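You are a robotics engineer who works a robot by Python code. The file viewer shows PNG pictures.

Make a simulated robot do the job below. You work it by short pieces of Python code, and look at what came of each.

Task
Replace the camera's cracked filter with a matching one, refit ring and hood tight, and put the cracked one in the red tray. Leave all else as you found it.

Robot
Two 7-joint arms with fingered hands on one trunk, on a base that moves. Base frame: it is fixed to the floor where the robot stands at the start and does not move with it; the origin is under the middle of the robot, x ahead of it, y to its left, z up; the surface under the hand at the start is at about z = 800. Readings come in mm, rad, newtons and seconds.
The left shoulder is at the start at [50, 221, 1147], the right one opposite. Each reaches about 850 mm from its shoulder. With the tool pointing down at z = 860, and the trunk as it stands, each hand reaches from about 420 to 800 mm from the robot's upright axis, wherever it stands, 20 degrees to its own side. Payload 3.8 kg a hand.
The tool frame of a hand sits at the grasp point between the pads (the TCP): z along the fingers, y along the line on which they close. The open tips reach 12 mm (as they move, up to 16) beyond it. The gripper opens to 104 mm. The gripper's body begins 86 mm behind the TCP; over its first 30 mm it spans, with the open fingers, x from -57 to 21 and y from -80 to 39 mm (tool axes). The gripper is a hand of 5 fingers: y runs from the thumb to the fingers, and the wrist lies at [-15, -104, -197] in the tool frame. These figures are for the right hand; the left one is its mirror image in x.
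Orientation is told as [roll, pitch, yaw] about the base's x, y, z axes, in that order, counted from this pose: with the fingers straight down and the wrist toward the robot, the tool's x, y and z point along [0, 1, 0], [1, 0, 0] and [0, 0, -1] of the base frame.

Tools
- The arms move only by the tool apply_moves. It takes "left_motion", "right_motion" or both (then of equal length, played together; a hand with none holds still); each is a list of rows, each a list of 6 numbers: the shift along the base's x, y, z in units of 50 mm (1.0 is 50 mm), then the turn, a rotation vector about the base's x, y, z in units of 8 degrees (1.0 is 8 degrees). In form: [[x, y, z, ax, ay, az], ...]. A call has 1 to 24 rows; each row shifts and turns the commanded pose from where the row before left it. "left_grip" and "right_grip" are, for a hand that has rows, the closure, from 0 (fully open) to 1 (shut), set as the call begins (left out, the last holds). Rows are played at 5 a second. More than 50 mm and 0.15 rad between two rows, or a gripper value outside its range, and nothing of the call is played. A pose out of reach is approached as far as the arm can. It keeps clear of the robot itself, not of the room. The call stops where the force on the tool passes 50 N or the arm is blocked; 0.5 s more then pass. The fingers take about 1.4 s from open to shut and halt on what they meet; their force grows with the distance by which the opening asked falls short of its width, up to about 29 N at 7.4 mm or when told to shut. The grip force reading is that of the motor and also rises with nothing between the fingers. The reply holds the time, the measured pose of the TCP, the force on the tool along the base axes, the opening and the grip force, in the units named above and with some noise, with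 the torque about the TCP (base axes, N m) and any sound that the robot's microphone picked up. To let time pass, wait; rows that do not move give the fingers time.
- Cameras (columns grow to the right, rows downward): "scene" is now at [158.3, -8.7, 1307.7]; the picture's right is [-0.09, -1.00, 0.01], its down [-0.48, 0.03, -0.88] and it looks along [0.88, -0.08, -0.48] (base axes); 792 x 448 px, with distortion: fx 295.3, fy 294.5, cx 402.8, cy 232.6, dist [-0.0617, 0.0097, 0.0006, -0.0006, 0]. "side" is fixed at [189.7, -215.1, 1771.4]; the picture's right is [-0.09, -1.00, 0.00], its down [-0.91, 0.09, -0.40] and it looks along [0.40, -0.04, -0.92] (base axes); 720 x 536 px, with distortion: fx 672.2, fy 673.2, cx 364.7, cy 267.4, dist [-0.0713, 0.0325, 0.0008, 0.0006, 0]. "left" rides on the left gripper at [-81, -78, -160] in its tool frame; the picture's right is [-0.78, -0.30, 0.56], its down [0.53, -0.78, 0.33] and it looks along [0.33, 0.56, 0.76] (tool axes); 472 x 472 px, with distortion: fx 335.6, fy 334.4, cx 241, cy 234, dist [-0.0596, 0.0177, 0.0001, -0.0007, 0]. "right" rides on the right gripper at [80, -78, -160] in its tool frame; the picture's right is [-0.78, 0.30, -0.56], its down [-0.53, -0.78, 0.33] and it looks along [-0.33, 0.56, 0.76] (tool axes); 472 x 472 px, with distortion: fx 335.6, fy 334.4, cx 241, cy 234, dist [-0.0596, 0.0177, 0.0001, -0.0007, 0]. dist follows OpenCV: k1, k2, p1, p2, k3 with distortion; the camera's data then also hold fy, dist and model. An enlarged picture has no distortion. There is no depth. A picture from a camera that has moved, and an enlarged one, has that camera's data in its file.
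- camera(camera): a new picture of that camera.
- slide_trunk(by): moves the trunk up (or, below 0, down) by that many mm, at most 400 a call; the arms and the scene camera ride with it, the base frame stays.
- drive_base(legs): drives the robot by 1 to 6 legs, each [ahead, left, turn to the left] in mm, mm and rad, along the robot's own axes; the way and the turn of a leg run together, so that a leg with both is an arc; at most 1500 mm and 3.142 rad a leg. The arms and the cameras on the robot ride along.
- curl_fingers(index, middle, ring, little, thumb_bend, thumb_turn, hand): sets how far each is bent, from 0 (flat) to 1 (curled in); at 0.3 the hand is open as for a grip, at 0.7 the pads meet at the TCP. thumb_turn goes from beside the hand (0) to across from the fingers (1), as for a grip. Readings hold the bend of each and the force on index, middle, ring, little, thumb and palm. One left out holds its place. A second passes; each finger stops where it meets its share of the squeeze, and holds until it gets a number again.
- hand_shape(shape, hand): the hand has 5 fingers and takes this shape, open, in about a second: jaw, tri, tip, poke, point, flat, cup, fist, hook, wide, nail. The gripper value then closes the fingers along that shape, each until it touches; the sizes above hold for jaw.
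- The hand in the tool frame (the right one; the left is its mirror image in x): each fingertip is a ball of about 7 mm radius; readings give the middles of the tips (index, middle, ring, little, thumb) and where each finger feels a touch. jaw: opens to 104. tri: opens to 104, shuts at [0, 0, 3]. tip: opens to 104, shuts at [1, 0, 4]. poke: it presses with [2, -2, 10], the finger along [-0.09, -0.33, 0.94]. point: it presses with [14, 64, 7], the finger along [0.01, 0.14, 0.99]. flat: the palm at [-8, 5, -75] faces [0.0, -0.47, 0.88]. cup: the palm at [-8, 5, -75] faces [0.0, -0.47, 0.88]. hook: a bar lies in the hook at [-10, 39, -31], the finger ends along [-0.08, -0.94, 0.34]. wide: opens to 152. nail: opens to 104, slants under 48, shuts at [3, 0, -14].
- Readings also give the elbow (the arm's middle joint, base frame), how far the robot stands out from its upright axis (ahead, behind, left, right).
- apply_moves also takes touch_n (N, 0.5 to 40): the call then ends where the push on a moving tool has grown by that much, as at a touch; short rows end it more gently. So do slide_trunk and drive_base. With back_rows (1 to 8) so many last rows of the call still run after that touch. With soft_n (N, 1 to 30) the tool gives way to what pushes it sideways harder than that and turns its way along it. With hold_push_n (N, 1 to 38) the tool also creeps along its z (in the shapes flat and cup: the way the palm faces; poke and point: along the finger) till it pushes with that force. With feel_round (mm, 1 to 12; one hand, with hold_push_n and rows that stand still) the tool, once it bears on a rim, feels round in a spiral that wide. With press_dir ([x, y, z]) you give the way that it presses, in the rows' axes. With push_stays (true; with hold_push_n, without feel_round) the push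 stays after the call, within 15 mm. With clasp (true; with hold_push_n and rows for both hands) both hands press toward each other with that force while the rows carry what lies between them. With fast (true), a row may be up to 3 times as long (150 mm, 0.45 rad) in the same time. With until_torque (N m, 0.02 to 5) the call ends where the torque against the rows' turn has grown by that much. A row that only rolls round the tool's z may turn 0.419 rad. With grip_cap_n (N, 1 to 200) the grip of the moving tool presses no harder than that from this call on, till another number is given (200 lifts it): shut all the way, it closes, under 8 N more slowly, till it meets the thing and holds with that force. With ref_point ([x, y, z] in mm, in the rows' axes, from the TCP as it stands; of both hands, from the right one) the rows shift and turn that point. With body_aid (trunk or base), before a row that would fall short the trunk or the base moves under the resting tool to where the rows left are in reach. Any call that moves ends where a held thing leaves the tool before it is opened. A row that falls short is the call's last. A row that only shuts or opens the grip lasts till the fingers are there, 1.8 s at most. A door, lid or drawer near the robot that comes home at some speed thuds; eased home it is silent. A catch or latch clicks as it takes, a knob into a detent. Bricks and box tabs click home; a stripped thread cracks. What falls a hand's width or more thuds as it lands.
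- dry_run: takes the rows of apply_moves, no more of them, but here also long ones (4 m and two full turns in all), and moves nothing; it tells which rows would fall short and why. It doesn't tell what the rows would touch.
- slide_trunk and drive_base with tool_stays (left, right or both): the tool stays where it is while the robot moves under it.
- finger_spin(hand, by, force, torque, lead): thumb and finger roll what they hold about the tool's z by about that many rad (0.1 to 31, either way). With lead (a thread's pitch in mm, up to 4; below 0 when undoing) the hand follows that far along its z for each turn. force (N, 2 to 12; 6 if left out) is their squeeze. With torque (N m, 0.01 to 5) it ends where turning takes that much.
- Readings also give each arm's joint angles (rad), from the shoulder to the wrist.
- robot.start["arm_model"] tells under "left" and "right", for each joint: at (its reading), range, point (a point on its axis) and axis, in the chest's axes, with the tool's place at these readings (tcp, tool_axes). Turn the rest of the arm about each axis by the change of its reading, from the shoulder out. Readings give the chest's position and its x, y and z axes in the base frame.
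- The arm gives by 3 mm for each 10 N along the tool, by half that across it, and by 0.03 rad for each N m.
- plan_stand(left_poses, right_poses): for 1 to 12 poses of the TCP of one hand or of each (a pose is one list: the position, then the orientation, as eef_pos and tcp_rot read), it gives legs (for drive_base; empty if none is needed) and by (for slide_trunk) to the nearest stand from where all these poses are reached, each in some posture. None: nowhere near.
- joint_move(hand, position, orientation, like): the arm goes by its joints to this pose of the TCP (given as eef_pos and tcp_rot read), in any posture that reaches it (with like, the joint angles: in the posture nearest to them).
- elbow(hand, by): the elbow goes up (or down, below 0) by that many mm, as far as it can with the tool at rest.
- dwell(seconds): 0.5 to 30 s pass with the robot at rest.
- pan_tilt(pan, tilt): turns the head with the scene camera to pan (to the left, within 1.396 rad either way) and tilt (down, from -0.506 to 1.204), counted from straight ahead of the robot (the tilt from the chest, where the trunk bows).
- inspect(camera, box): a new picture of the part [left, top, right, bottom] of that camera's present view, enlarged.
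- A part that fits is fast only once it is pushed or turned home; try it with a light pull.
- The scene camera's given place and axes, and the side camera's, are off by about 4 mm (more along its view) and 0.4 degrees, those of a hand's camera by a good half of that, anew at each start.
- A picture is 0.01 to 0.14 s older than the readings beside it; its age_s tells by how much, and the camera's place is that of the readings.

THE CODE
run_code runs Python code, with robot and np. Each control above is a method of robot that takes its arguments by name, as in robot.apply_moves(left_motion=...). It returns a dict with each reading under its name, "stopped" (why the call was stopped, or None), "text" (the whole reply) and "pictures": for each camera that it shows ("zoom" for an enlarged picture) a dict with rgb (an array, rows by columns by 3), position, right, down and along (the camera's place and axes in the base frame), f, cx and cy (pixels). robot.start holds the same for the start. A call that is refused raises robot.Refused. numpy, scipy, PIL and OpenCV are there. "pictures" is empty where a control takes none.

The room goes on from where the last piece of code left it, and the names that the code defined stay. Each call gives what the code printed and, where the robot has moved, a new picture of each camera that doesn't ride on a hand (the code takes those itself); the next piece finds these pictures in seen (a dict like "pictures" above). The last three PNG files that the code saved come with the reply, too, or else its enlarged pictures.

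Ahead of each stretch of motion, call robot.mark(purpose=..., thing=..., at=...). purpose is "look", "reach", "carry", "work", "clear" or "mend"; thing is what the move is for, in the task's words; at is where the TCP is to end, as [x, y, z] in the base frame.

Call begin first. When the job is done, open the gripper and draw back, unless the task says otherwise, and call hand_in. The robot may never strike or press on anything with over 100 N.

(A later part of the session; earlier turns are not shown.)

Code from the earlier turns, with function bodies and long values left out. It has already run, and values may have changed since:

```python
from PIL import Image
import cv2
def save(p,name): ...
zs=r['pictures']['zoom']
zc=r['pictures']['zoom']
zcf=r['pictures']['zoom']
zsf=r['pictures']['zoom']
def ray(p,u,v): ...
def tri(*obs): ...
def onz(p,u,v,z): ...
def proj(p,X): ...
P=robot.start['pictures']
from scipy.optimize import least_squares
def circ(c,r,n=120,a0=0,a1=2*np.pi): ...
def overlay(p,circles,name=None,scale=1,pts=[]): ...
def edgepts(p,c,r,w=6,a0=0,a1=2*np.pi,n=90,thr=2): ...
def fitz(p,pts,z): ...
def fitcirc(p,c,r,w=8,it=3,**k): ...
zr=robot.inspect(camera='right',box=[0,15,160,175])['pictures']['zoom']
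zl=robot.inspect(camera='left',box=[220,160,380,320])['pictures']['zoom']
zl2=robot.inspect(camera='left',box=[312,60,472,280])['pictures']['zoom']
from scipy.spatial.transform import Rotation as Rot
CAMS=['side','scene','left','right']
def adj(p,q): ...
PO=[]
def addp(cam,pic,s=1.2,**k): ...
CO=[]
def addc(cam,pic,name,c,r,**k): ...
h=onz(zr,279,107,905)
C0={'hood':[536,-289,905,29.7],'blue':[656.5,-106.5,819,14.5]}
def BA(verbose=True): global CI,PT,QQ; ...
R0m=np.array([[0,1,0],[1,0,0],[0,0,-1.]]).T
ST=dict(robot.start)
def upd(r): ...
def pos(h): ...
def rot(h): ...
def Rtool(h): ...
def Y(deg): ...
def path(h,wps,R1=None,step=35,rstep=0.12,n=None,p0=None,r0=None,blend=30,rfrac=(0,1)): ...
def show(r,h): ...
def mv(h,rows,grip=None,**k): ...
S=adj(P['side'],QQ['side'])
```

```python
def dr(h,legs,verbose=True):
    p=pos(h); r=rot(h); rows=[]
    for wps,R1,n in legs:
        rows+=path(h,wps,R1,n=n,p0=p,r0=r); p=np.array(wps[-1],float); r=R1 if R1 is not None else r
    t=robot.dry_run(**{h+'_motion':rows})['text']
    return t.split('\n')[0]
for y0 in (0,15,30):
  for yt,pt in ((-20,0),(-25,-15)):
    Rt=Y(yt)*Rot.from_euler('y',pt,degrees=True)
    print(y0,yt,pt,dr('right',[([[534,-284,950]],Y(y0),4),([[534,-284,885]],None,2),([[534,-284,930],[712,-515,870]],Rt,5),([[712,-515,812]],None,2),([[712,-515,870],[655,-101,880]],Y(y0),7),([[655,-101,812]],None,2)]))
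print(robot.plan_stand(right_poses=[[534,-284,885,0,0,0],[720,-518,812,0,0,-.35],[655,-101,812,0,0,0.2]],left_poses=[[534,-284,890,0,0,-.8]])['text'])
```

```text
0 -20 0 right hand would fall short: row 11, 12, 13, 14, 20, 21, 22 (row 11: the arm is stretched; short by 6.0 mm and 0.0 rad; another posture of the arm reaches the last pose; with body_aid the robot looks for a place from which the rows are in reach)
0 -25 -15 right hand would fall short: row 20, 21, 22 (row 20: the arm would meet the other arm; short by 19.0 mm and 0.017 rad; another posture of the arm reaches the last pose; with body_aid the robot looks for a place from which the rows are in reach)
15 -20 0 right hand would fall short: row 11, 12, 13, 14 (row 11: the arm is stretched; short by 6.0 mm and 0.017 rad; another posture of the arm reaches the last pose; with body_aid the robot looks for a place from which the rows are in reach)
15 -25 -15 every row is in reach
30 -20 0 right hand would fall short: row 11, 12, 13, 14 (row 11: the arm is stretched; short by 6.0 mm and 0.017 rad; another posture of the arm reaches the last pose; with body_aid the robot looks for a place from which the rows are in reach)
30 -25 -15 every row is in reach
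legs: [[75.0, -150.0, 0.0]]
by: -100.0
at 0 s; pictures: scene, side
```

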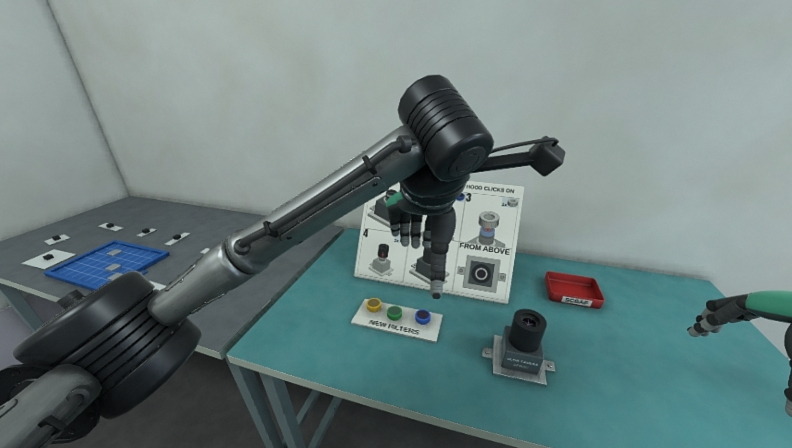

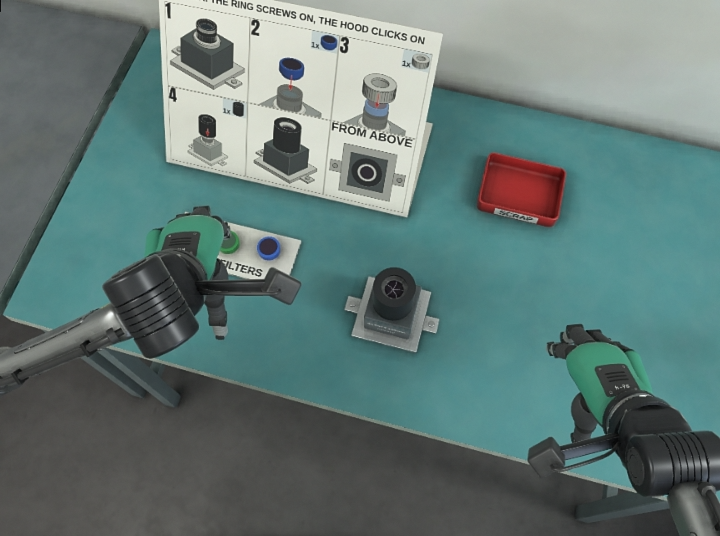

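```python
robot.mark(purpose='reach',thing='hood',at=[534,-284,888])
show(robot.hand_shape(shape='tri',hand='left'),'left')
rows=path('left',[[534,-284,1000],[534,-284,945]],Y(-50),blend=50,rfrac=(0,.9))
print(robot.dry_run(left_motion=rows)['text'])
r=mv('left',rows)
L1=robot.camera(camera='left')['pictures']['left']
overlay(adj(L1,QQ['left']),[(CI['hood'][:3],29.7)],'a.png',2);
```

```text
t 0.9 stopped None
left {'eef_pos': [490.7, -77.3, 1078.7], 'tcp_rot': [0.0, 0.0, 0.0], 'contact_force': [0.8, 0.4, 0.3], 'wrist_torque': [-0.01, 0.04, -0.01], 'opening': 102.0, 'finger_force': 0.1, 'shape': 'tri', 'bend': [0.31, 0.3, 0.92, 0.92, 0.3, 0.97], 'finger forces': [0.0, 0.0, 0.1, 0.0, 0.0, 0.0], 'fingertips': [[-8.5, 58.4, 3.9], [8.4, 58.6, 3.8], [25.7, -7.8, -49.9], [35.9, -9.5, -55.3], [0.4, -58.8, 2.8]], 'joint angles': [1.538, 0.079, -1.026, 1.682, 0.726, -1.965, 1.187]}
[]
every row is in reach
left fingertips at the last pose, as now bent (base frame): [[565.0, -334.0, 942.0], [579.0, -324.0, 941.0], [548.0, -262.0, 995.0], [555.0, -253.0, 1000.0], [496.0, -239.0, 943.0]]
t 3.4 stopped None
left {'eef_pos': [535.4, -284.3, 945.2], 'tcp_rot': [0.0, -0.002, -0.874], 'contact_force': [-0.1, -0.4, 0.7], 'wrist_torque': [-0.01, 0.04, -0.02], 'opening': 102.0, 'finger_force': 0.0, 'shape': 'tri', 'bend': [0.31, 0.3, 0.95, 0.96, 0.3, 0.97], 'finger forces': [0.1, 0.1, 0.1, 0.0, 0.0, 0.0], 'fingertips': [[-8.5, 58.4, 3.9], [8.4, 58.6, 3.8], [25.5, -7.6, -55.5], [36.7, -8.4, -60.7], [-0.1, -60.6, 2.3]], 'joint angles': [1.663, -0.365, -1.511, 0.764, 1.302, -0.969, 0.309]}
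["left joints allow a turn about the tool's z of: [0.175, -0.175]"]
at 3 s; pictures: scene, side, a.png
```

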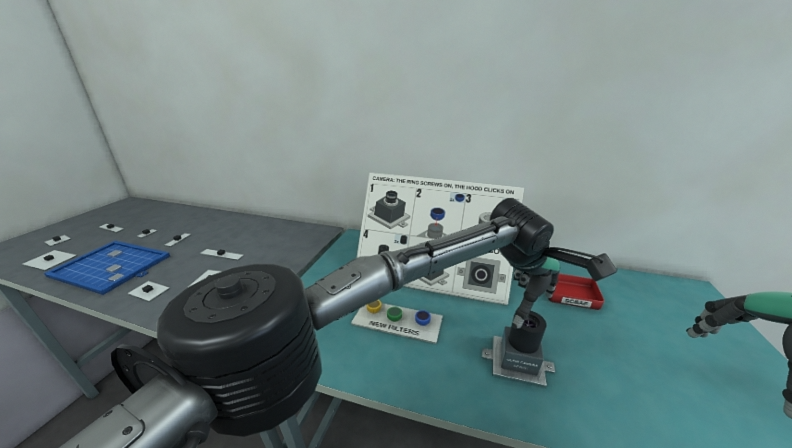

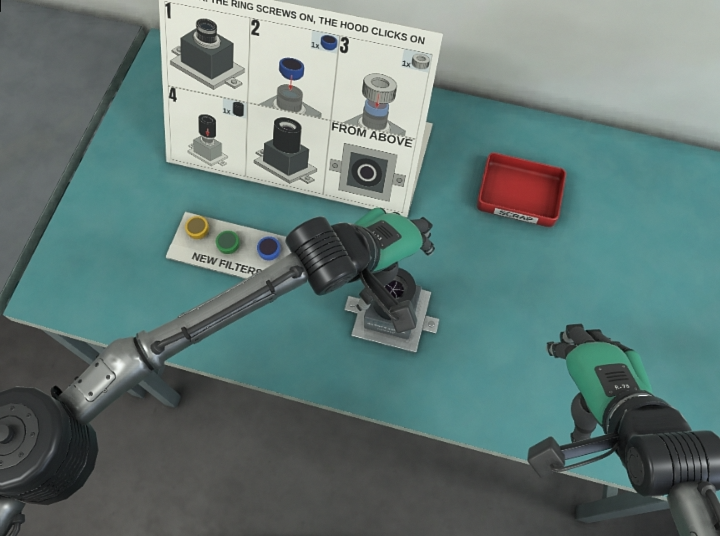

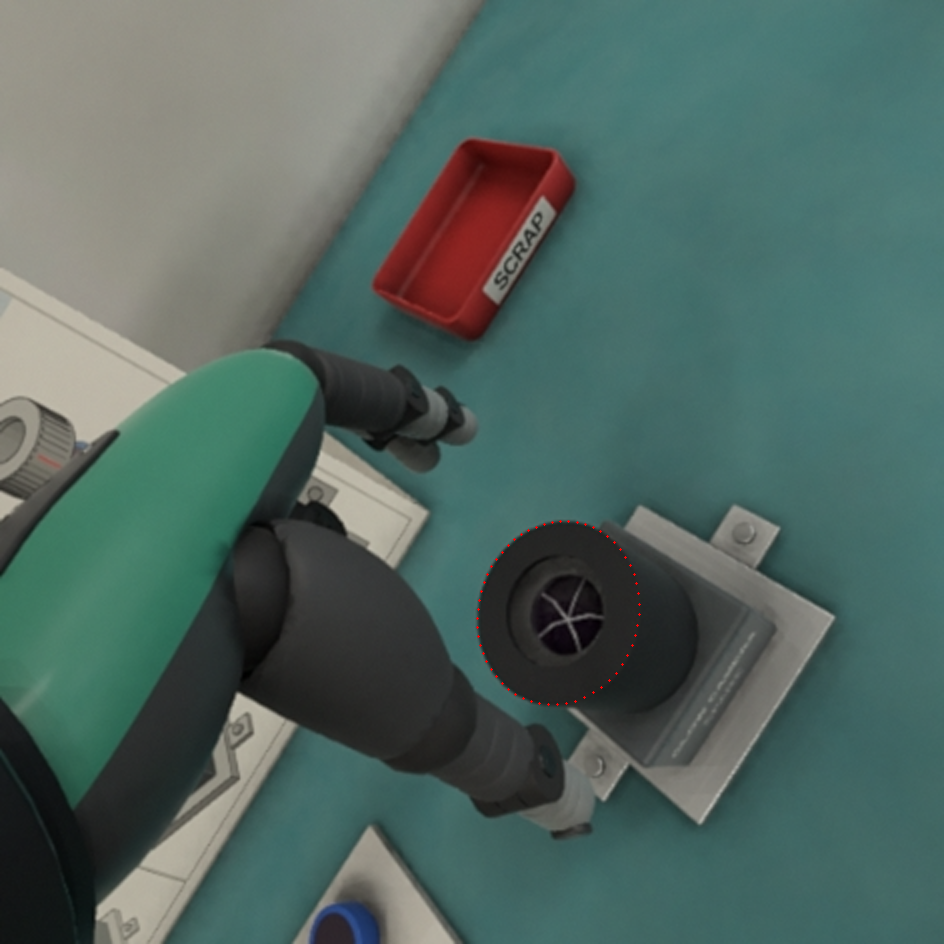

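```python
zl3=robot.inspect(camera='left',box=[230,230,430,430])['pictures']['zoom']
def projall(cam,pic,names):
    a=adj(pic,QQ[cam]); return {n:proj(a,PT[n])[0].round(1).tolist() for n in names}
print(projall('left',zl3,['crack','bL','bR','FL','FR','BR','tRF','tRB','tLF']))
overlay(adj(zl3,QQ['left']),[(CI['hood'][:3],29.7)],'a.png',2);
```

```text
{'crack': [122.4, 181.9], 'bL': [154.3, 349.2], 'bR': [323.3, 83.0], 'FL': [276.6, 420.5], 'FR': [430.6, 179.3], 'BR': [203.7, 50.7], 'tRF': [364.5, 76.1], 'tRB': [311.9, 49.8], 'tLF': [164.5, 392.7]}
at 3 s; pictures: a.png
```

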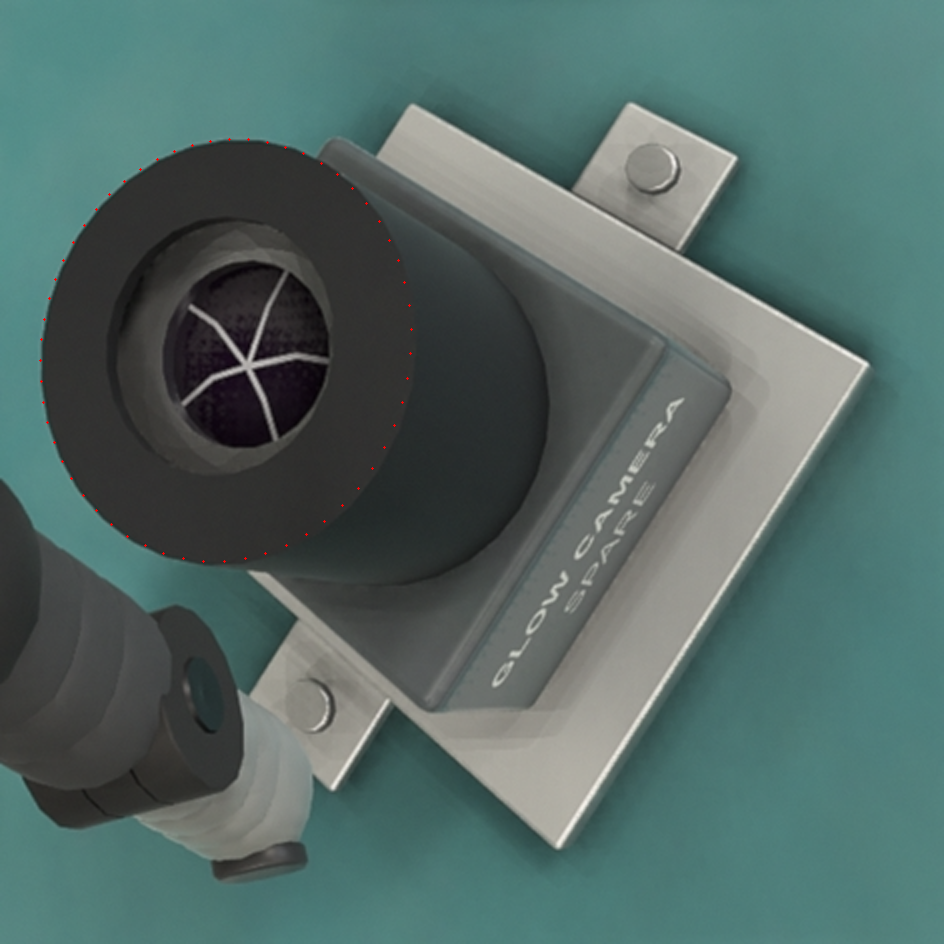

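```python
H=lambda u,v:((u+.5)/2-.5,(v+.5)/2-.5)
addp('left',zl3,1.0,crack=H(247,365),bL=H(306,705),bR=H(650,167),FL=H(556,847),FR=H(866,364),BR=H(411,104),tRF=H(736,157),tRB=H(629,102),tLF=H(331,789))
a=adj(zl3,QQ['left']); c2,r2,e,n=fitcirc(a,CI['hood'][:3],29.7,w=4); print(c2,r2,e,n)
CO.append(('left',zl3,'hood',edgepts(a,c2,r2,w=3)))
BA()
print(ST['chest position'],ST['robot x, y, heading'])
```

```text
[ 533.36 -283.71  909.58] 29.91 0.07 82
cost 24.014450123484284
side [-1.4 -0.2  1. ] [-0.07 -0.25  0.16]
scene [-0.8  0.3 -6.1] [ 0.19 -0.34 -0.  ]
left [0.5 2.  0.4] [0.07 0.07 0.  ]
right [ 0.5 -2.   0. ] [-0.05  0.01  0.09]
{'BL': [596.3, -253.3, 805.6], 'BR': [561.8, -347.0, 804.9], 'FL': [504.5, -218.3, 803.0], 'FR': [469.2, -312.2, 802.8], 'bL': [555.4, -224.5, 801.9], 'bR': [510.9, -340.9, 803.1], 'blu': [654.3, -101.2, 822.5], 'cBR': [670.2, -152.1, 803.1], 'cFL': [661.0, 64.3, 805.0], 'cFR': [590.8, -122.4, 802.5], 'crack': [533.6, -281.3, 899.2], 'grn': [671.4, -37.1, 822.3], 'tLB': [569.3, -219.6, 800.7], 'tLF': [548.0, -211.2, 800.0], 'tRB': [518.1, -354.0, 801.4], 'tRF': [496.9, -346.3, 800.4], 'yel': [703.3, 12.0, 821.6]}
blue [ 654.77 -101.08  822.33   14.47] [2.22 1.1  3.29 0.1 ]
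hood [ 533.02 -282.85  911.15   29.62] [1.34 0.81 2.26 0.16]
[10.2, -1.7, 1152.8] [-0.8, -0.9, -0.004]
at 3 s; pictures: none, as the robot has not moved
```

```python
r=mv('left',path('left',[[533.2,-283.1,888]],n=4))
r=mv('left',[[0]*6],grip=1.0)
L2=robot.camera(camera='left')['pictures']['left']
overlay(adj(L2,QQ['left']),[(CI['hood'][:3],29.7)],'a.png',2);
```

```text
t 4.8 stopped None
left {'eef_pos': [532.7, -283.2, 887.7], 'tcp_rot': [0.0, -0.002, -0.874], 'contact_force': [0.0, 0.9, 0.4], 'wrist_torque': [0.02, 0.02, 0.0], 'opening': 102.0, 'finger_force': 0.0, 'shape': 'tri', 'bend': [0.31, 0.3, 0.95, 0.96, 0.3, 0.97], 'finger forces': [0.0, 0.0, 0.0, 0.0, 0.0, 0.0], 'fingertips': [[-8.5, 58.4, 3.9], [8.4, 58.6, 3.8], [25.5, -7.6, -55.5], [36.7, -8.4, -60.7], [-0.1, -60.6, 2.3]], 'joint angles': [1.557, -0.365, -1.562, 0.756, 1.23, -0.888, 0.326]}
["left joints allow a turn about the tool's z of: [0.349, -0.349]"]
t 7.2 stopped None
left {'eef_pos': [532.9, -283.5, 886.8], 'tcp_rot': [0.0, -0.001, -0.874], 'contact_force': [-0.8, -0.1, -0.8], 'mean force': [0.19, 0.02, 0.09], 'wrist_torque': [-0.03, -0.01, -0.05], 'opening': 50.2, 'finger_force': 28.6, 'shape': 'tri', 'bend': [0.51, 0.52, 0.96, 0.97, 0.5, 1.0], 'finger forces': [9.7, 8.0, 0.0, 0.1, 17.8, 0.1], 'fingertips': [[-8.6, 31.4, 3.3], [9.1, 31.4, 4.6], [24.8, -7.2, -57.8], [36.9, -7.8, -63.0], [-0.9, -34.3, 3.2]], 'touch': [[-8.3, 28.1, 3.6], [7.6, 26.3, 3.4], None, None, [-0.5, -29.4, 2.6]], 'joint angles': [1.557, -0.365, -1.562, 0.757, 1.23, -0.888, 0.328]}
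["left joints allow a turn about the tool's z of: [0.349, -0.349]"]
at 7 s; pictures: scene, side, a.png
```

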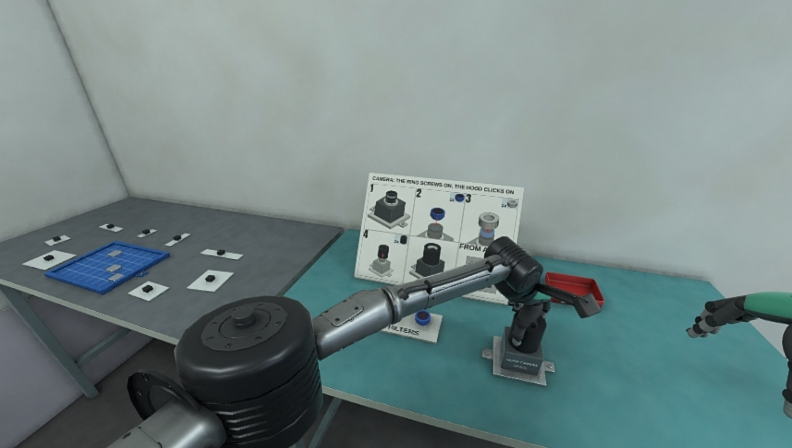

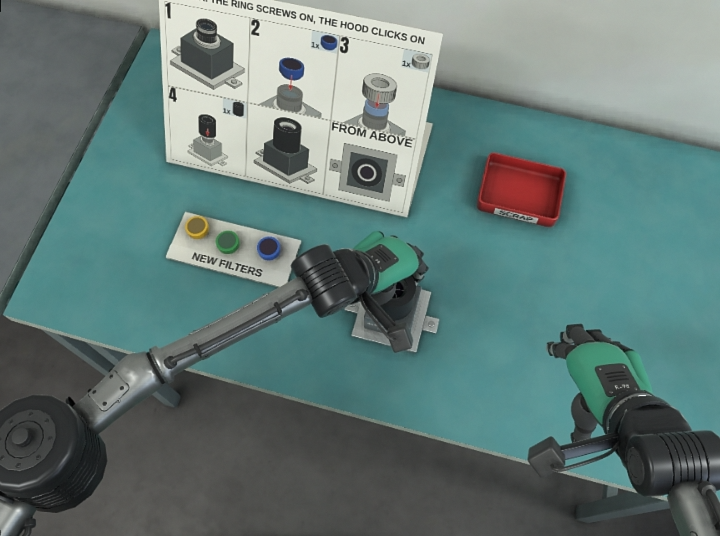

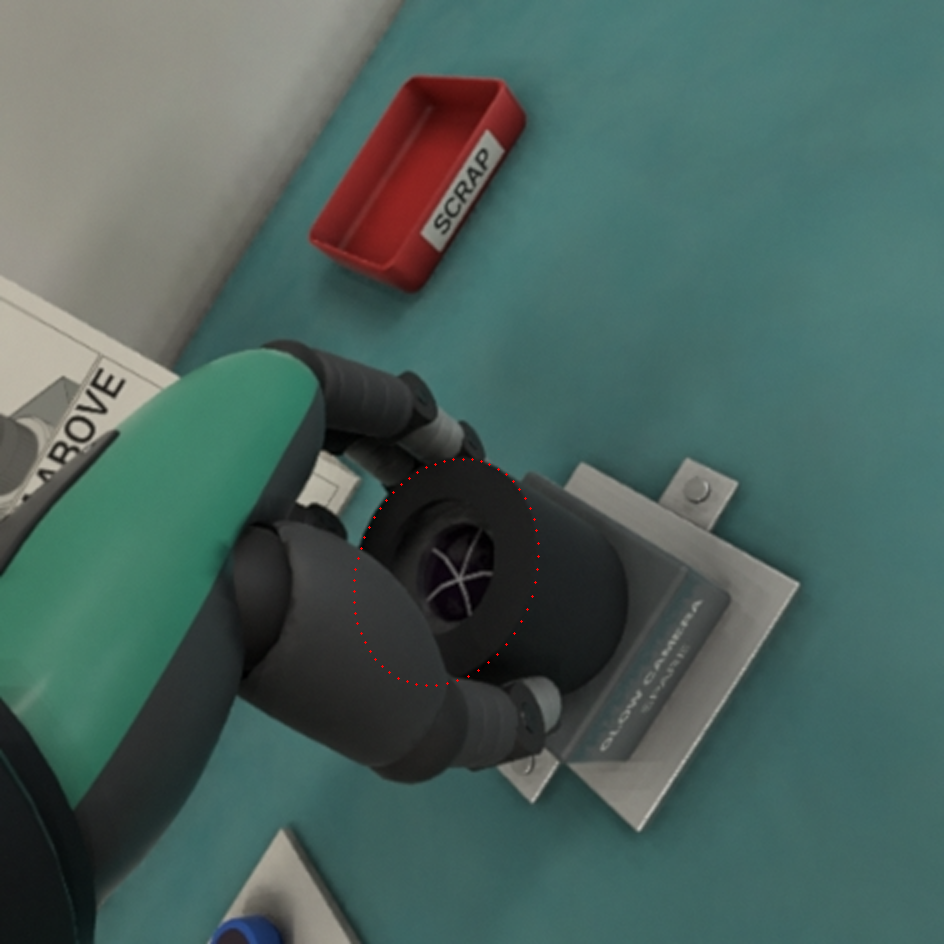

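```python
HOODP=pos('left'); HOODR=rot('left')
zl4=robot.inspect(camera='left',box=[170,210,410,450])['pictures']['zoom']
robot.mark(purpose='work',thing='hood',at=[533,-283.5,905])
r=mv('left',[[0,0,.05,0,0,0]]*7)
L3=robot.camera(camera='left')['pictures']['left']
overlay(adj(L3,QQ['left']),[(CI['hood'][:3]+pos('left')-HOODP,29.7)],'a.png',2);
```

```text
t 9.0 stopped None
left {'eef_pos': [533.6, -282.0, 904.4], 'tcp_rot': [0.0, -0.002, -0.874], 'contact_force': [0.4, -0.4, -0.4], 'wrist_torque': [-0.01, 0.03, -0.02], 'opening': 43.6, 'finger_force': 29.4, 'shape': 'tri', 'bend': [0.51, 0.52, 1.0, 1.0, 0.55, 1.0], 'finger forces': [15.4, 13.5, 0.0, 0.0, 27.8, 0.0], 'fingertips': [[-8.6, 31.4, 3.3], [8.4, 30.3, 4.2], [25.2, -4.2, -65.1], [36.9, -5.7, -71.2], [-0.9, -34.3, 3.2]], 'touch': [[-8.7, 27.5, 4.1], [8.0, 25.7, 4.3], None, None, [-1.5, -28.9, 3.3]], 'joint angles': [1.585, -0.353, -1.539, 0.785, 1.234, -0.92, 0.335]}
["left joints allow a turn about the tool's z of: [0.349, -0.349]", 'heard: pop']
at 9 s; pictures: scene, side, a.png
```

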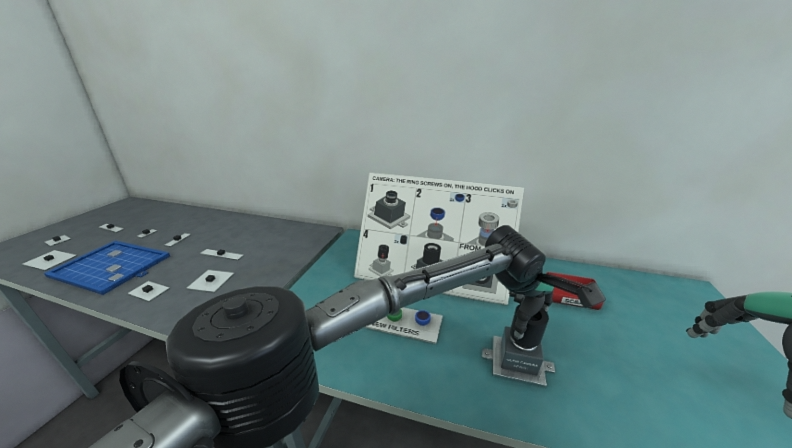

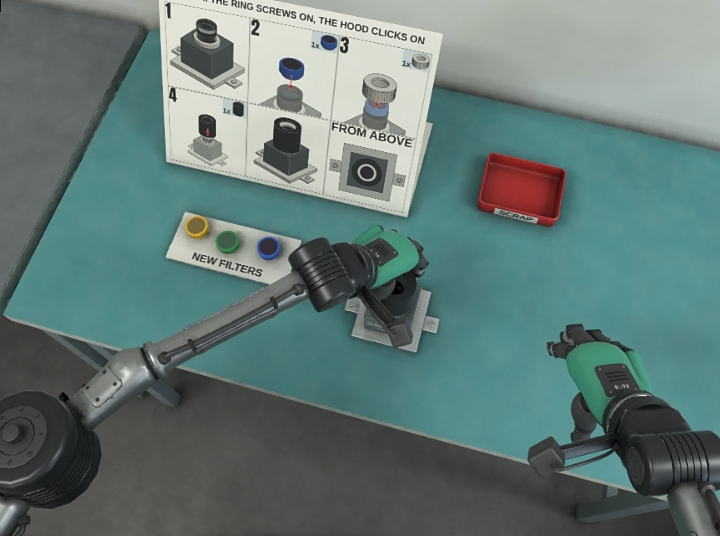

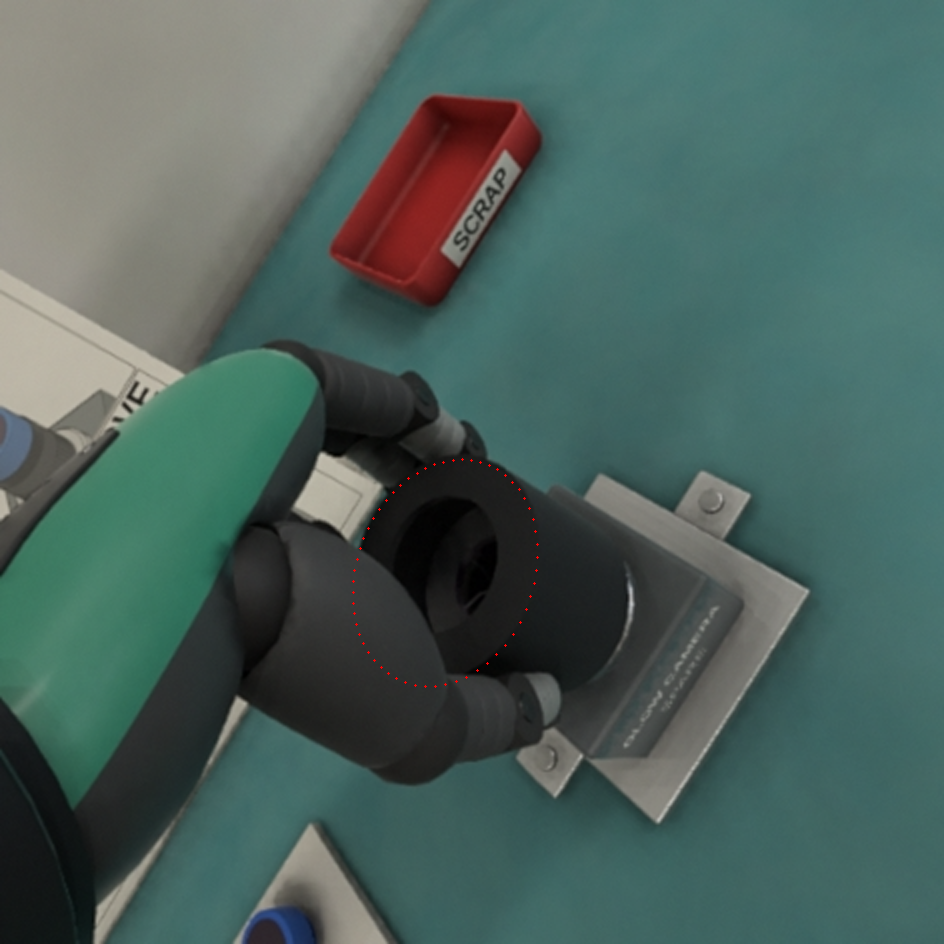

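```python
robot.mark(purpose='carry',thing='hood',at=[595,180,965])
rows=path('left',[[533.2,-283,965]],n=4)
rows[-1]=rows[-1]
rows=[[0,0,.2,0,0,0],[0,0,.3,0,0,0],[0,0,.3,0,0,0]]
p1=pos('left')+[0,0,40]
rows+=path('left',[p1+[0,0,40],[595,180,965]],Y(-10),p0=p1,step=38,blend=30,rfrac=(.1,1))
print(len(rows),robot.dry_run(left_motion=rows)['text'])
r=mv('left',rows)
zs2=robot.inspect(camera='side',box=[345,255,445,345])['pictures']['zoom']; save(zs2,'a.png')
zc2=robot.inspect(camera='scene',box=[485,300,565,380])['pictures']['zoom']; save(zc2,'b.png')
zr2=robot.inspect(camera='right',box=[30,20,140,130])['pictures']['zoom']; save(zr2,'c.png')
```

```text
18 every row is in reach
left fingertips at the last pose, as now bent (base frame): [[623.0, 164.0, 963.0], [625.0, 182.0, 963.0], [594.0, 204.0, 1033.0], [594.0, 216.0, 1038.0], [560.0, 184.0, 964.0]]
t 13.0 stopped None
left {'eef_pos': [594.0, 179.9, 969.3], 'tcp_rot': [-0.002, 0.0, -0.173], 'contact_force': [0.3, 0.1, -1.4], 'wrist_torque': [-0.01, -0.02, -0.01], 'opening': 43.1, 'finger_force': 29.3, 'shape': 'tri', 'bend': [0.51, 0.52, 1.0, 1.0, 0.55, 1.0], 'finger forces': [15.2, 14.2, 0.0, 0.0, 27.7, 0.0], 'fingertips': [[-9.8, 30.8, 4.2], [8.5, 30.1, 3.5], [25.2, -4.2, -65.1], [36.9, -5.7, -71.2], [-0.9, -34.3, 3.2]], 'touch': [[-9.3, 29.3, 4.2], [6.7, 26.1, 3.5], None, None, [-0.9, -29.3, 3.5]], 'joint angles': [1.723, 0.916, -1.522, 1.749, 1.166, -1.124, 0.749]}
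["left joints allow a turn about the tool's z of: [2.094, -2.443]"]
at 13 s; pictures: scene, side, a.png, b.png, c.png
```

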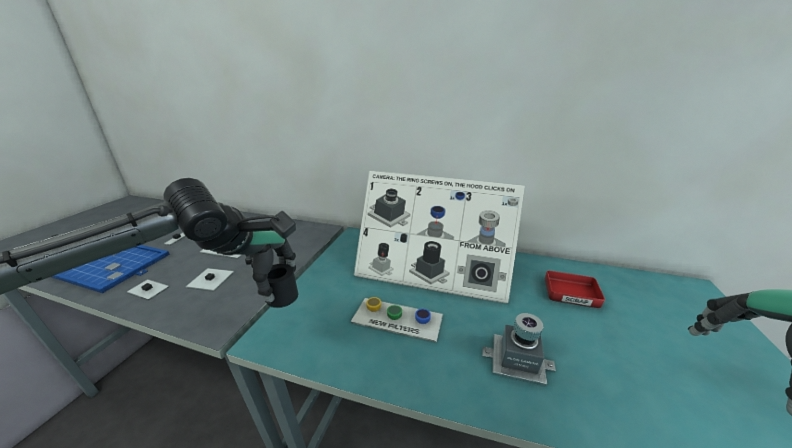

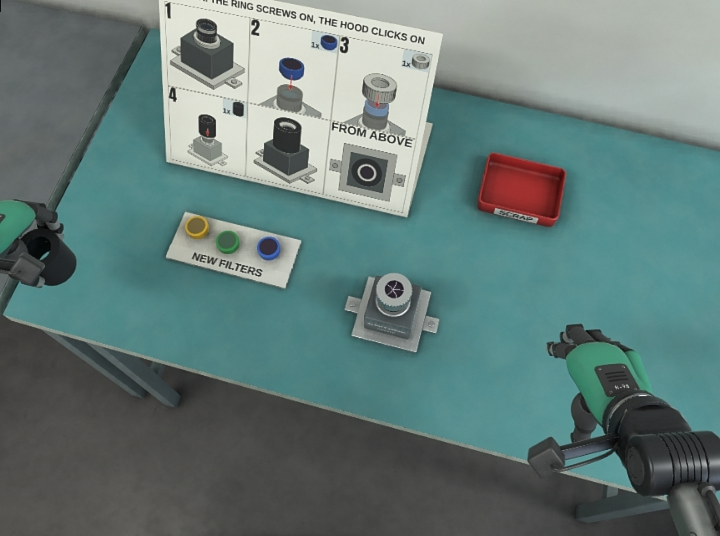

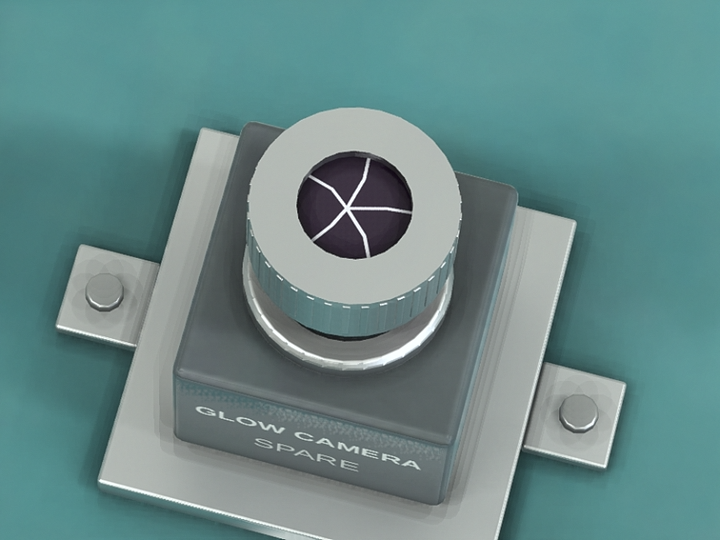

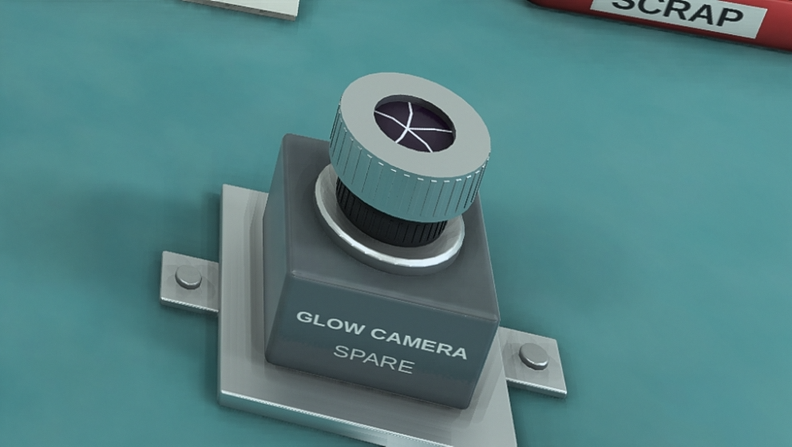

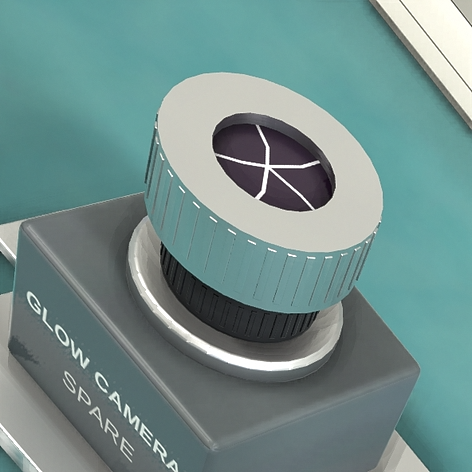

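```python
AX=CI['hood'][:2].copy()
for cam,p in (('side',zs2),('scene',zc2),('right',zr2)):
    a=adj(p,QQ[cam])
    print(cam,fitcirc(a,[*AX,902],24,w=6),fitcirc(a,[*AX,902],13,w=5))
cs=[([*AX,902],24),([*AX,882],24),([*AX,902],13),([*AX,850],25)]
overlay(adj(zs2,QQ['side']),cs,'a.png');overlay(adj(zc2,QQ['scene']),cs,'b.png');overlay(adj(zr2,QQ['right']),cs,'c.png',2);
```

```text
side (array([ 533.22, -282.9 ,  902.  ]), np.float64(24.59), np.float64(0.06), 85) (array([ 533.22, -282.9 ,  902.  ]), np.float64(13.44), np.float64(0.05), 90)
scene (array([ 533.49, -283.32,  902.  ]), np.float64(24.66), np.float64(0.11), 89) (array([ 533.5 , -283.29,  902.  ]), np.float64(13.46), np.float64(0.0), 89)
right (array([ 533.44, -283.01,  902.  ]), np.float64(24.68), np.float64(0.06), 89) (array([ 533.43, -283.  ,  902.  ]), np.float64(13.51), np.float64(0.06), 90)
at 13 s; pictures: a.png, b.png, c.png
```

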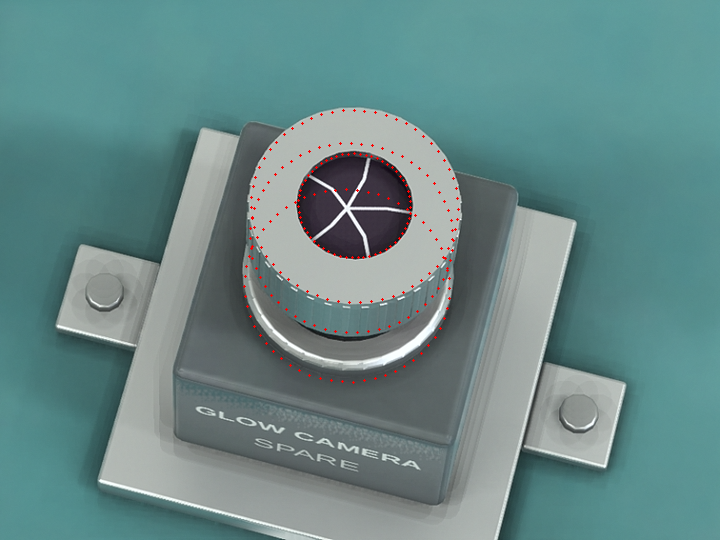

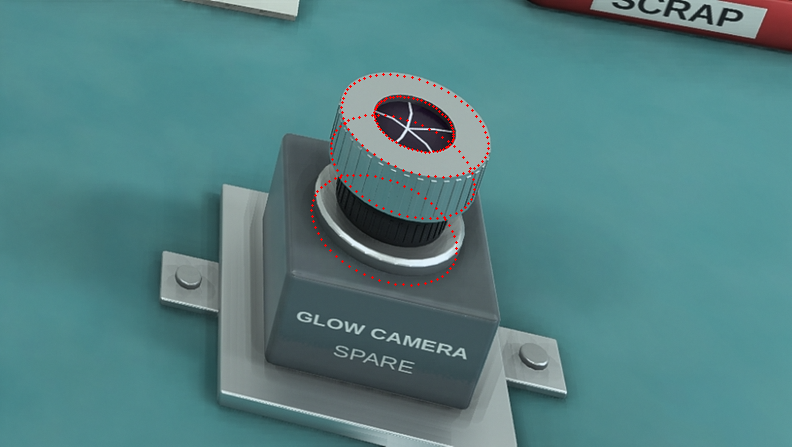

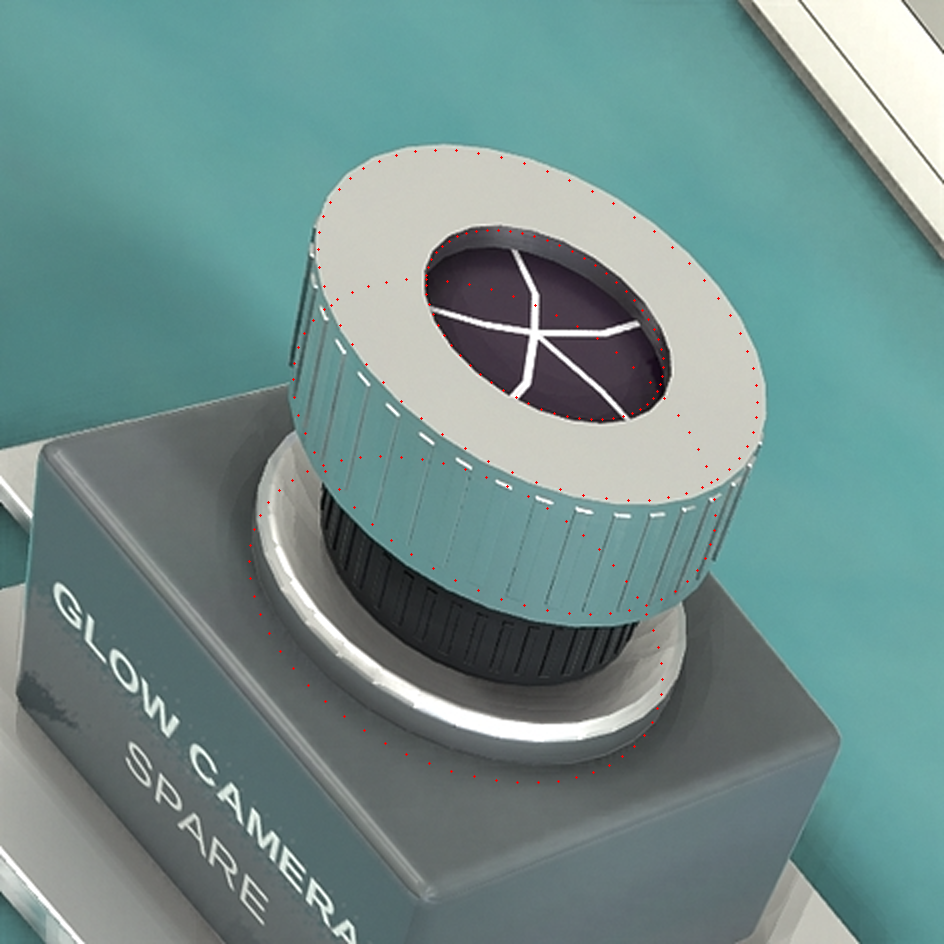

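```python
AX=np.array([533.3,-283.0])
robot.mark(purpose='reach',thing='ring',at=[*AX,895])
show(robot.hand_shape(shape='tip',hand='right'),'right')
rows=path('right',[[*AX,975],[*AX,925]],Y(0),blend=45)
print(robot.dry_run(right_motion=rows)['text'])
r=mv('right',rows,grip=0.3)
zr3=robot.inspect(camera='right',box=[80,180,340,440])['pictures']['zoom']
a=adj(zr3,QQ['right']); print(fitcirc(a,[*AX,902],24.6,w=6),fitcirc(a,[*AX,902],13.5,w=5))
overlay(a,[([*AX,902],24.6),([*AX,881],24.6),([*AX,902],13.5)],'a.png',2);
```

```text
t 13.9 stopped None
right {'eef_pos': [339.7, -461.3, 1005.2], 'tcp_rot': [0.001, 0.0, -0.001], 'contact_force': [-0.2, -0.4, 0.4], 'wrist_torque': [-0.01, 0.02, 0.01], 'opening': 103.3, 'finger_force': 0.0, 'shape': 'tip', 'bend': [0.31, 0.92, 0.93, 0.93, 0.3, 0.97], 'finger forces': [0.0, 0.0, 0.0, 0.0, 0.0, 0.0], 'fingertips': [[0.8, 58.3, 2.6], [-9.5, -2.7, -46.5], [-25.5, -7.0, -52.6], [-36.9, -9.2, -56.5], [0.0, -59.1, 1.5]], 'joint angles': [0.96, 2.377, -0.981, 2.258, 2.018, -0.618, -0.04]}
[]
every row is in reach
right fingertips at the last pose, as now bent (base frame): [[592.0, -281.0, 922.0], [531.0, -291.0, 971.0], [527.0, -307.0, 977.0], [525.0, -319.0, 982.0], [475.0, -282.0, 923.0]]
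t 16.7 stopped None
right {'eef_pos': [535.2, -284.2, 924.0], 'tcp_rot': [0.002, 0.0, -0.001], 'contact_force': [0.1, -0.4, -1.2], 'wrist_torque': [0.02, -0.01, -0.06], 'opening': 70.8, 'finger_force': 0.0, 'shape': 'tip', 'bend': [0.42, 0.93, 0.95, 0.96, 0.42, 1.0], 'finger forces': [0.1, 0.1, 0.0, 0.0, 0.1, 0.1], 'fingertips': [[0.8, 42.7, 3.8], [-9.3, -4.1, -47.2], [-24.9, -6.4, -54.4], [-36.1, -8.1, -61.7], [0.0, -43.8, 3.0]], 'joint angles': [-0.452, 2.304, 0.267, 1.988, 1.281, -0.527, 1.162]}
["right joints allow a turn about the tool's z of: [1.92, -0.175]"]
(array([ 531.12, -284.89,  902.  ]), np.float64(24.73), np.float64(0.1), 86) (array([ 531.11, -284.89,  902.  ]), np.float64(13.47), np.float64(0.05), 90)
at 17 s; pictures: scene, side, a.png
```

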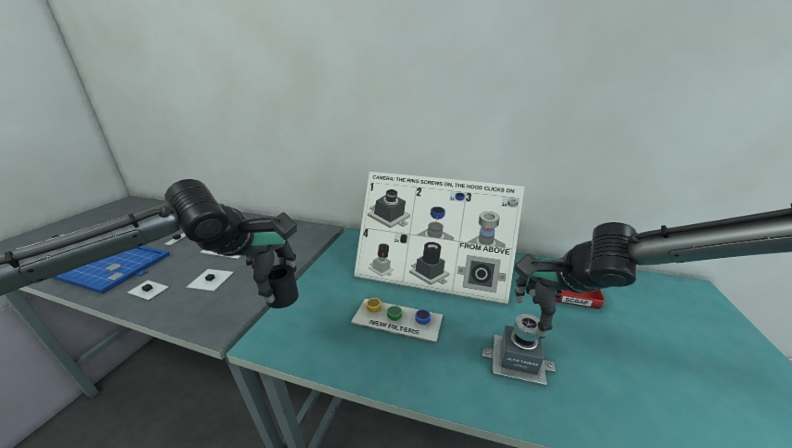

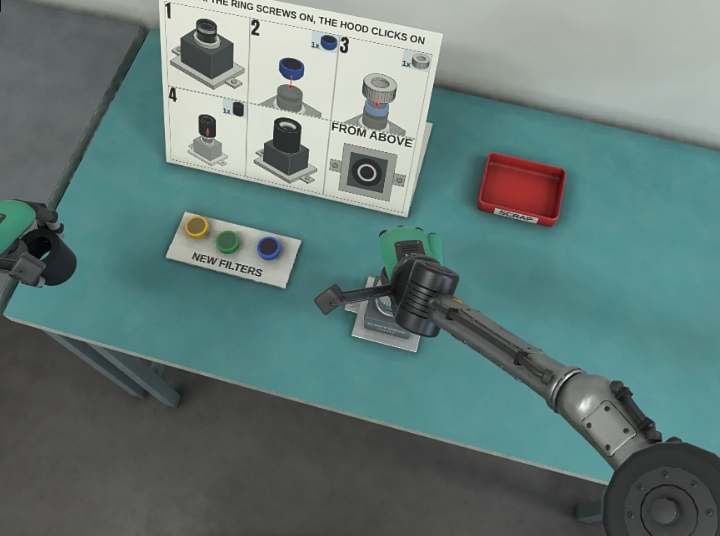

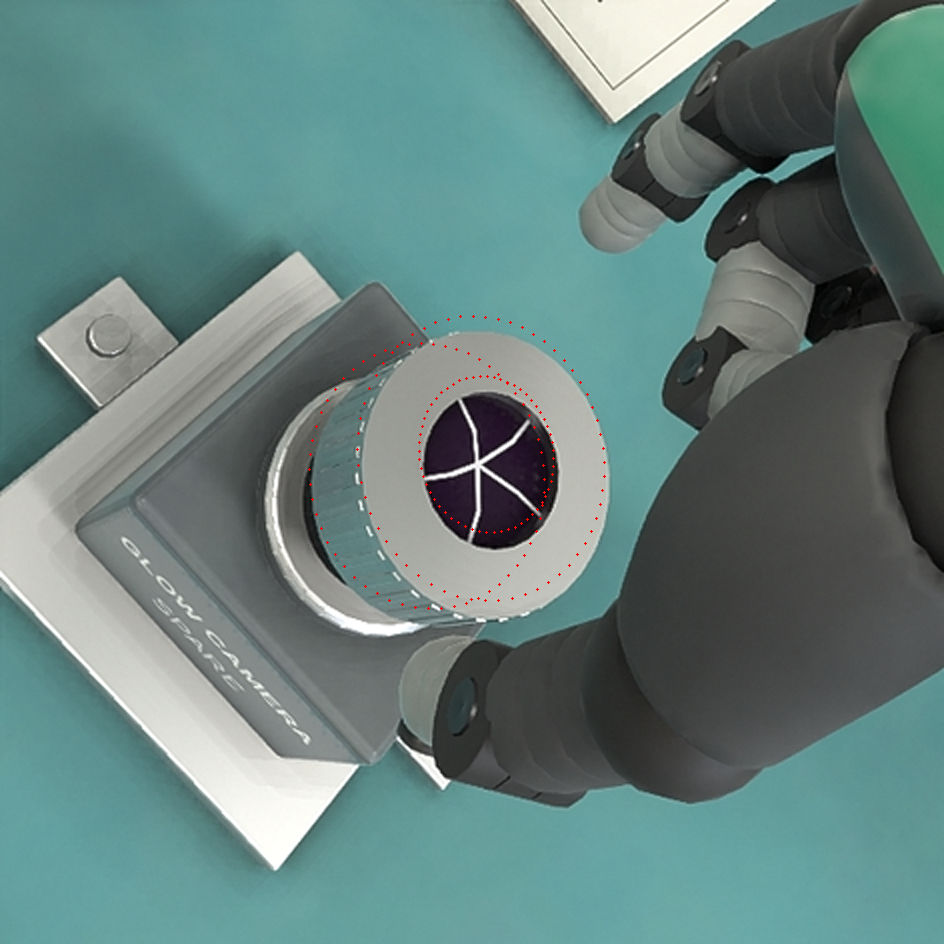

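```python
addp('right',zr3,1.0,crack=H(479,465),bL=H(106,334),FR=H(276,868),BL=H(298,252),tLF=H(38,338),tLB=H(119,277))
C0['ring']=[*AX,902,24.6]
for cam,p in (('side',zs2),('scene',zc2),('right',zr2),('right',zr3)):
    a=adj(p,QQ[cam]); c2,r2,e,n=fitcirc(a,[*AX,902],24.6,w=8); CO.append((cam,p,'ring',edgepts(a,c2,r2,w=3)))
a=adj(zl4,QQ['left'])
BA()
print(ST['right_elbow'],ST['chest position'])
a=adj(zr3,QQ['right'])
tips=[pos('right')+Rtool('right')@np.array(t) for t in ST['right_fingertips']]
im=overlay(a,[(CI['ring'][:3],24.6)],None,2,pts=[tips[0],tips[4]])
for t in (tips[0],tips[4]):
    u,v=proj(a,t)[0]; rr=7*a['f']/((t-a['position'])@a['along']); cv2.circle(im,(int(2*u),int(2*v)),int(2*rr),(255,255,0),1)
Image.fromarray(im).save('a.png')
```

```text
cost 37.658214274305244
side [-0.7 -0.2  5.9] [-0.13 -0.33  0.08]
scene [ 0.7  0.2 -4.2] [ 0.17 -0.37  0.  ]
left [ 0.3  2.4 -0.7] [-0.04  0.12 -0.05]
right [-0.  -4.1 -0.3] [-0.07 -0.07  0.01]
{'BL': [593.5, -252.4, 809.6], 'BR': [559.6, -345.2, 808.6], 'FL': [502.6, -217.9, 807.0], 'FR': [467.9, -311.0, 806.5], 'bL': [553.0, -223.8, 805.6], 'bR': [509.2, -339.3, 806.8], 'blu': [650.6, -101.6, 826.6], 'cBR': [666.4, -152.0, 807.3], 'cFL': [656.6, 62.1, 809.9], 'cFR': [587.7, -122.7, 806.8], 'crack': [531.5, -280.3, 902.3], 'grn': [667.2, -38.2, 826.7], 'tLB': [566.6, -219.0, 804.7], 'tLF': [545.5, -210.9, 804.1], 'tRB': [516.3, -352.3, 805.1], 'tRF': [495.3, -344.6, 804.1], 'yel': [698.6, 10.5, 826.1]}
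blue [ 651.06 -101.47  826.42   14.33] [1.2  0.82 2.19 0.06]
hood [ 531.09 -281.8   913.85   29.32] [0.67 0.69 1.56 0.06]
ring [ 531.16 -281.94  905.13   24.4 ] [0.65 0.69 1.55 0.05]
[185.5, -430.2, 1296.9] [11.0, -0.1, 1152.7]
at 17 s; pictures: a.png
```

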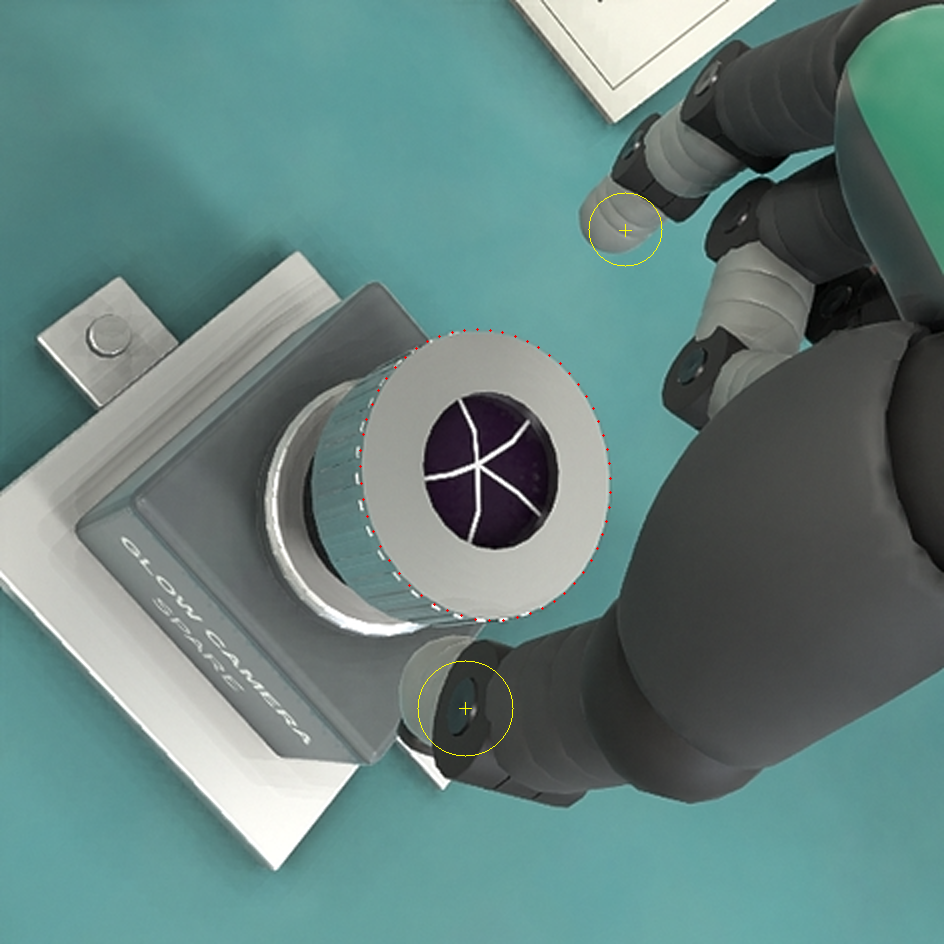

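```python
zt=robot.inspect(camera='right',box=[215,205,305,295]); upd(zt); zt=zt['pictures']['zoom']
zt2=robot.inspect(camera='right',box=[160,330,260,430])['pictures']['zoom']
print(pos('right'),ST['right_tcp_rot'],ST['right_fingertips'],zt['position'],zr3['position'])
tips=[pos('right')+Rtool('right')@np.array(t) for t in ST['right_fingertips']]
ims=[]
for z,t in ((zt,tips[0]),(zt2,tips[4])):
    im=z['rgb'].copy(); u,v=proj(z,t)[0]; rr=7*z['f']/((t-z['position'])@z['along']); cv2.circle(im,(int(u),int(v)),int(rr),(255,255,0),1); print(u,v,rr); ims.append(im)
Image.fromarray(np.hstack(ims)).save('a.png')
```

```text
[ 535.2 -284.2  924. ] [0.002, 0.0, -0.001] [[0.8, 42.7, 3.8], [-9.3, -4.1, -47.2], [-24.9, -6.4, -54.4], [-36.1, -8.1, -61.7], [0.0, -43.8, 3.0]] [ 457.  -203.7 1083.4] [ 457.  -203.7 1083.4]
193.68089252406727 175.64458891408404 56.09093381668756
222.63196260974163 191.22362514930882 62.73426481197359
at 17 s; pictures: a.png
```

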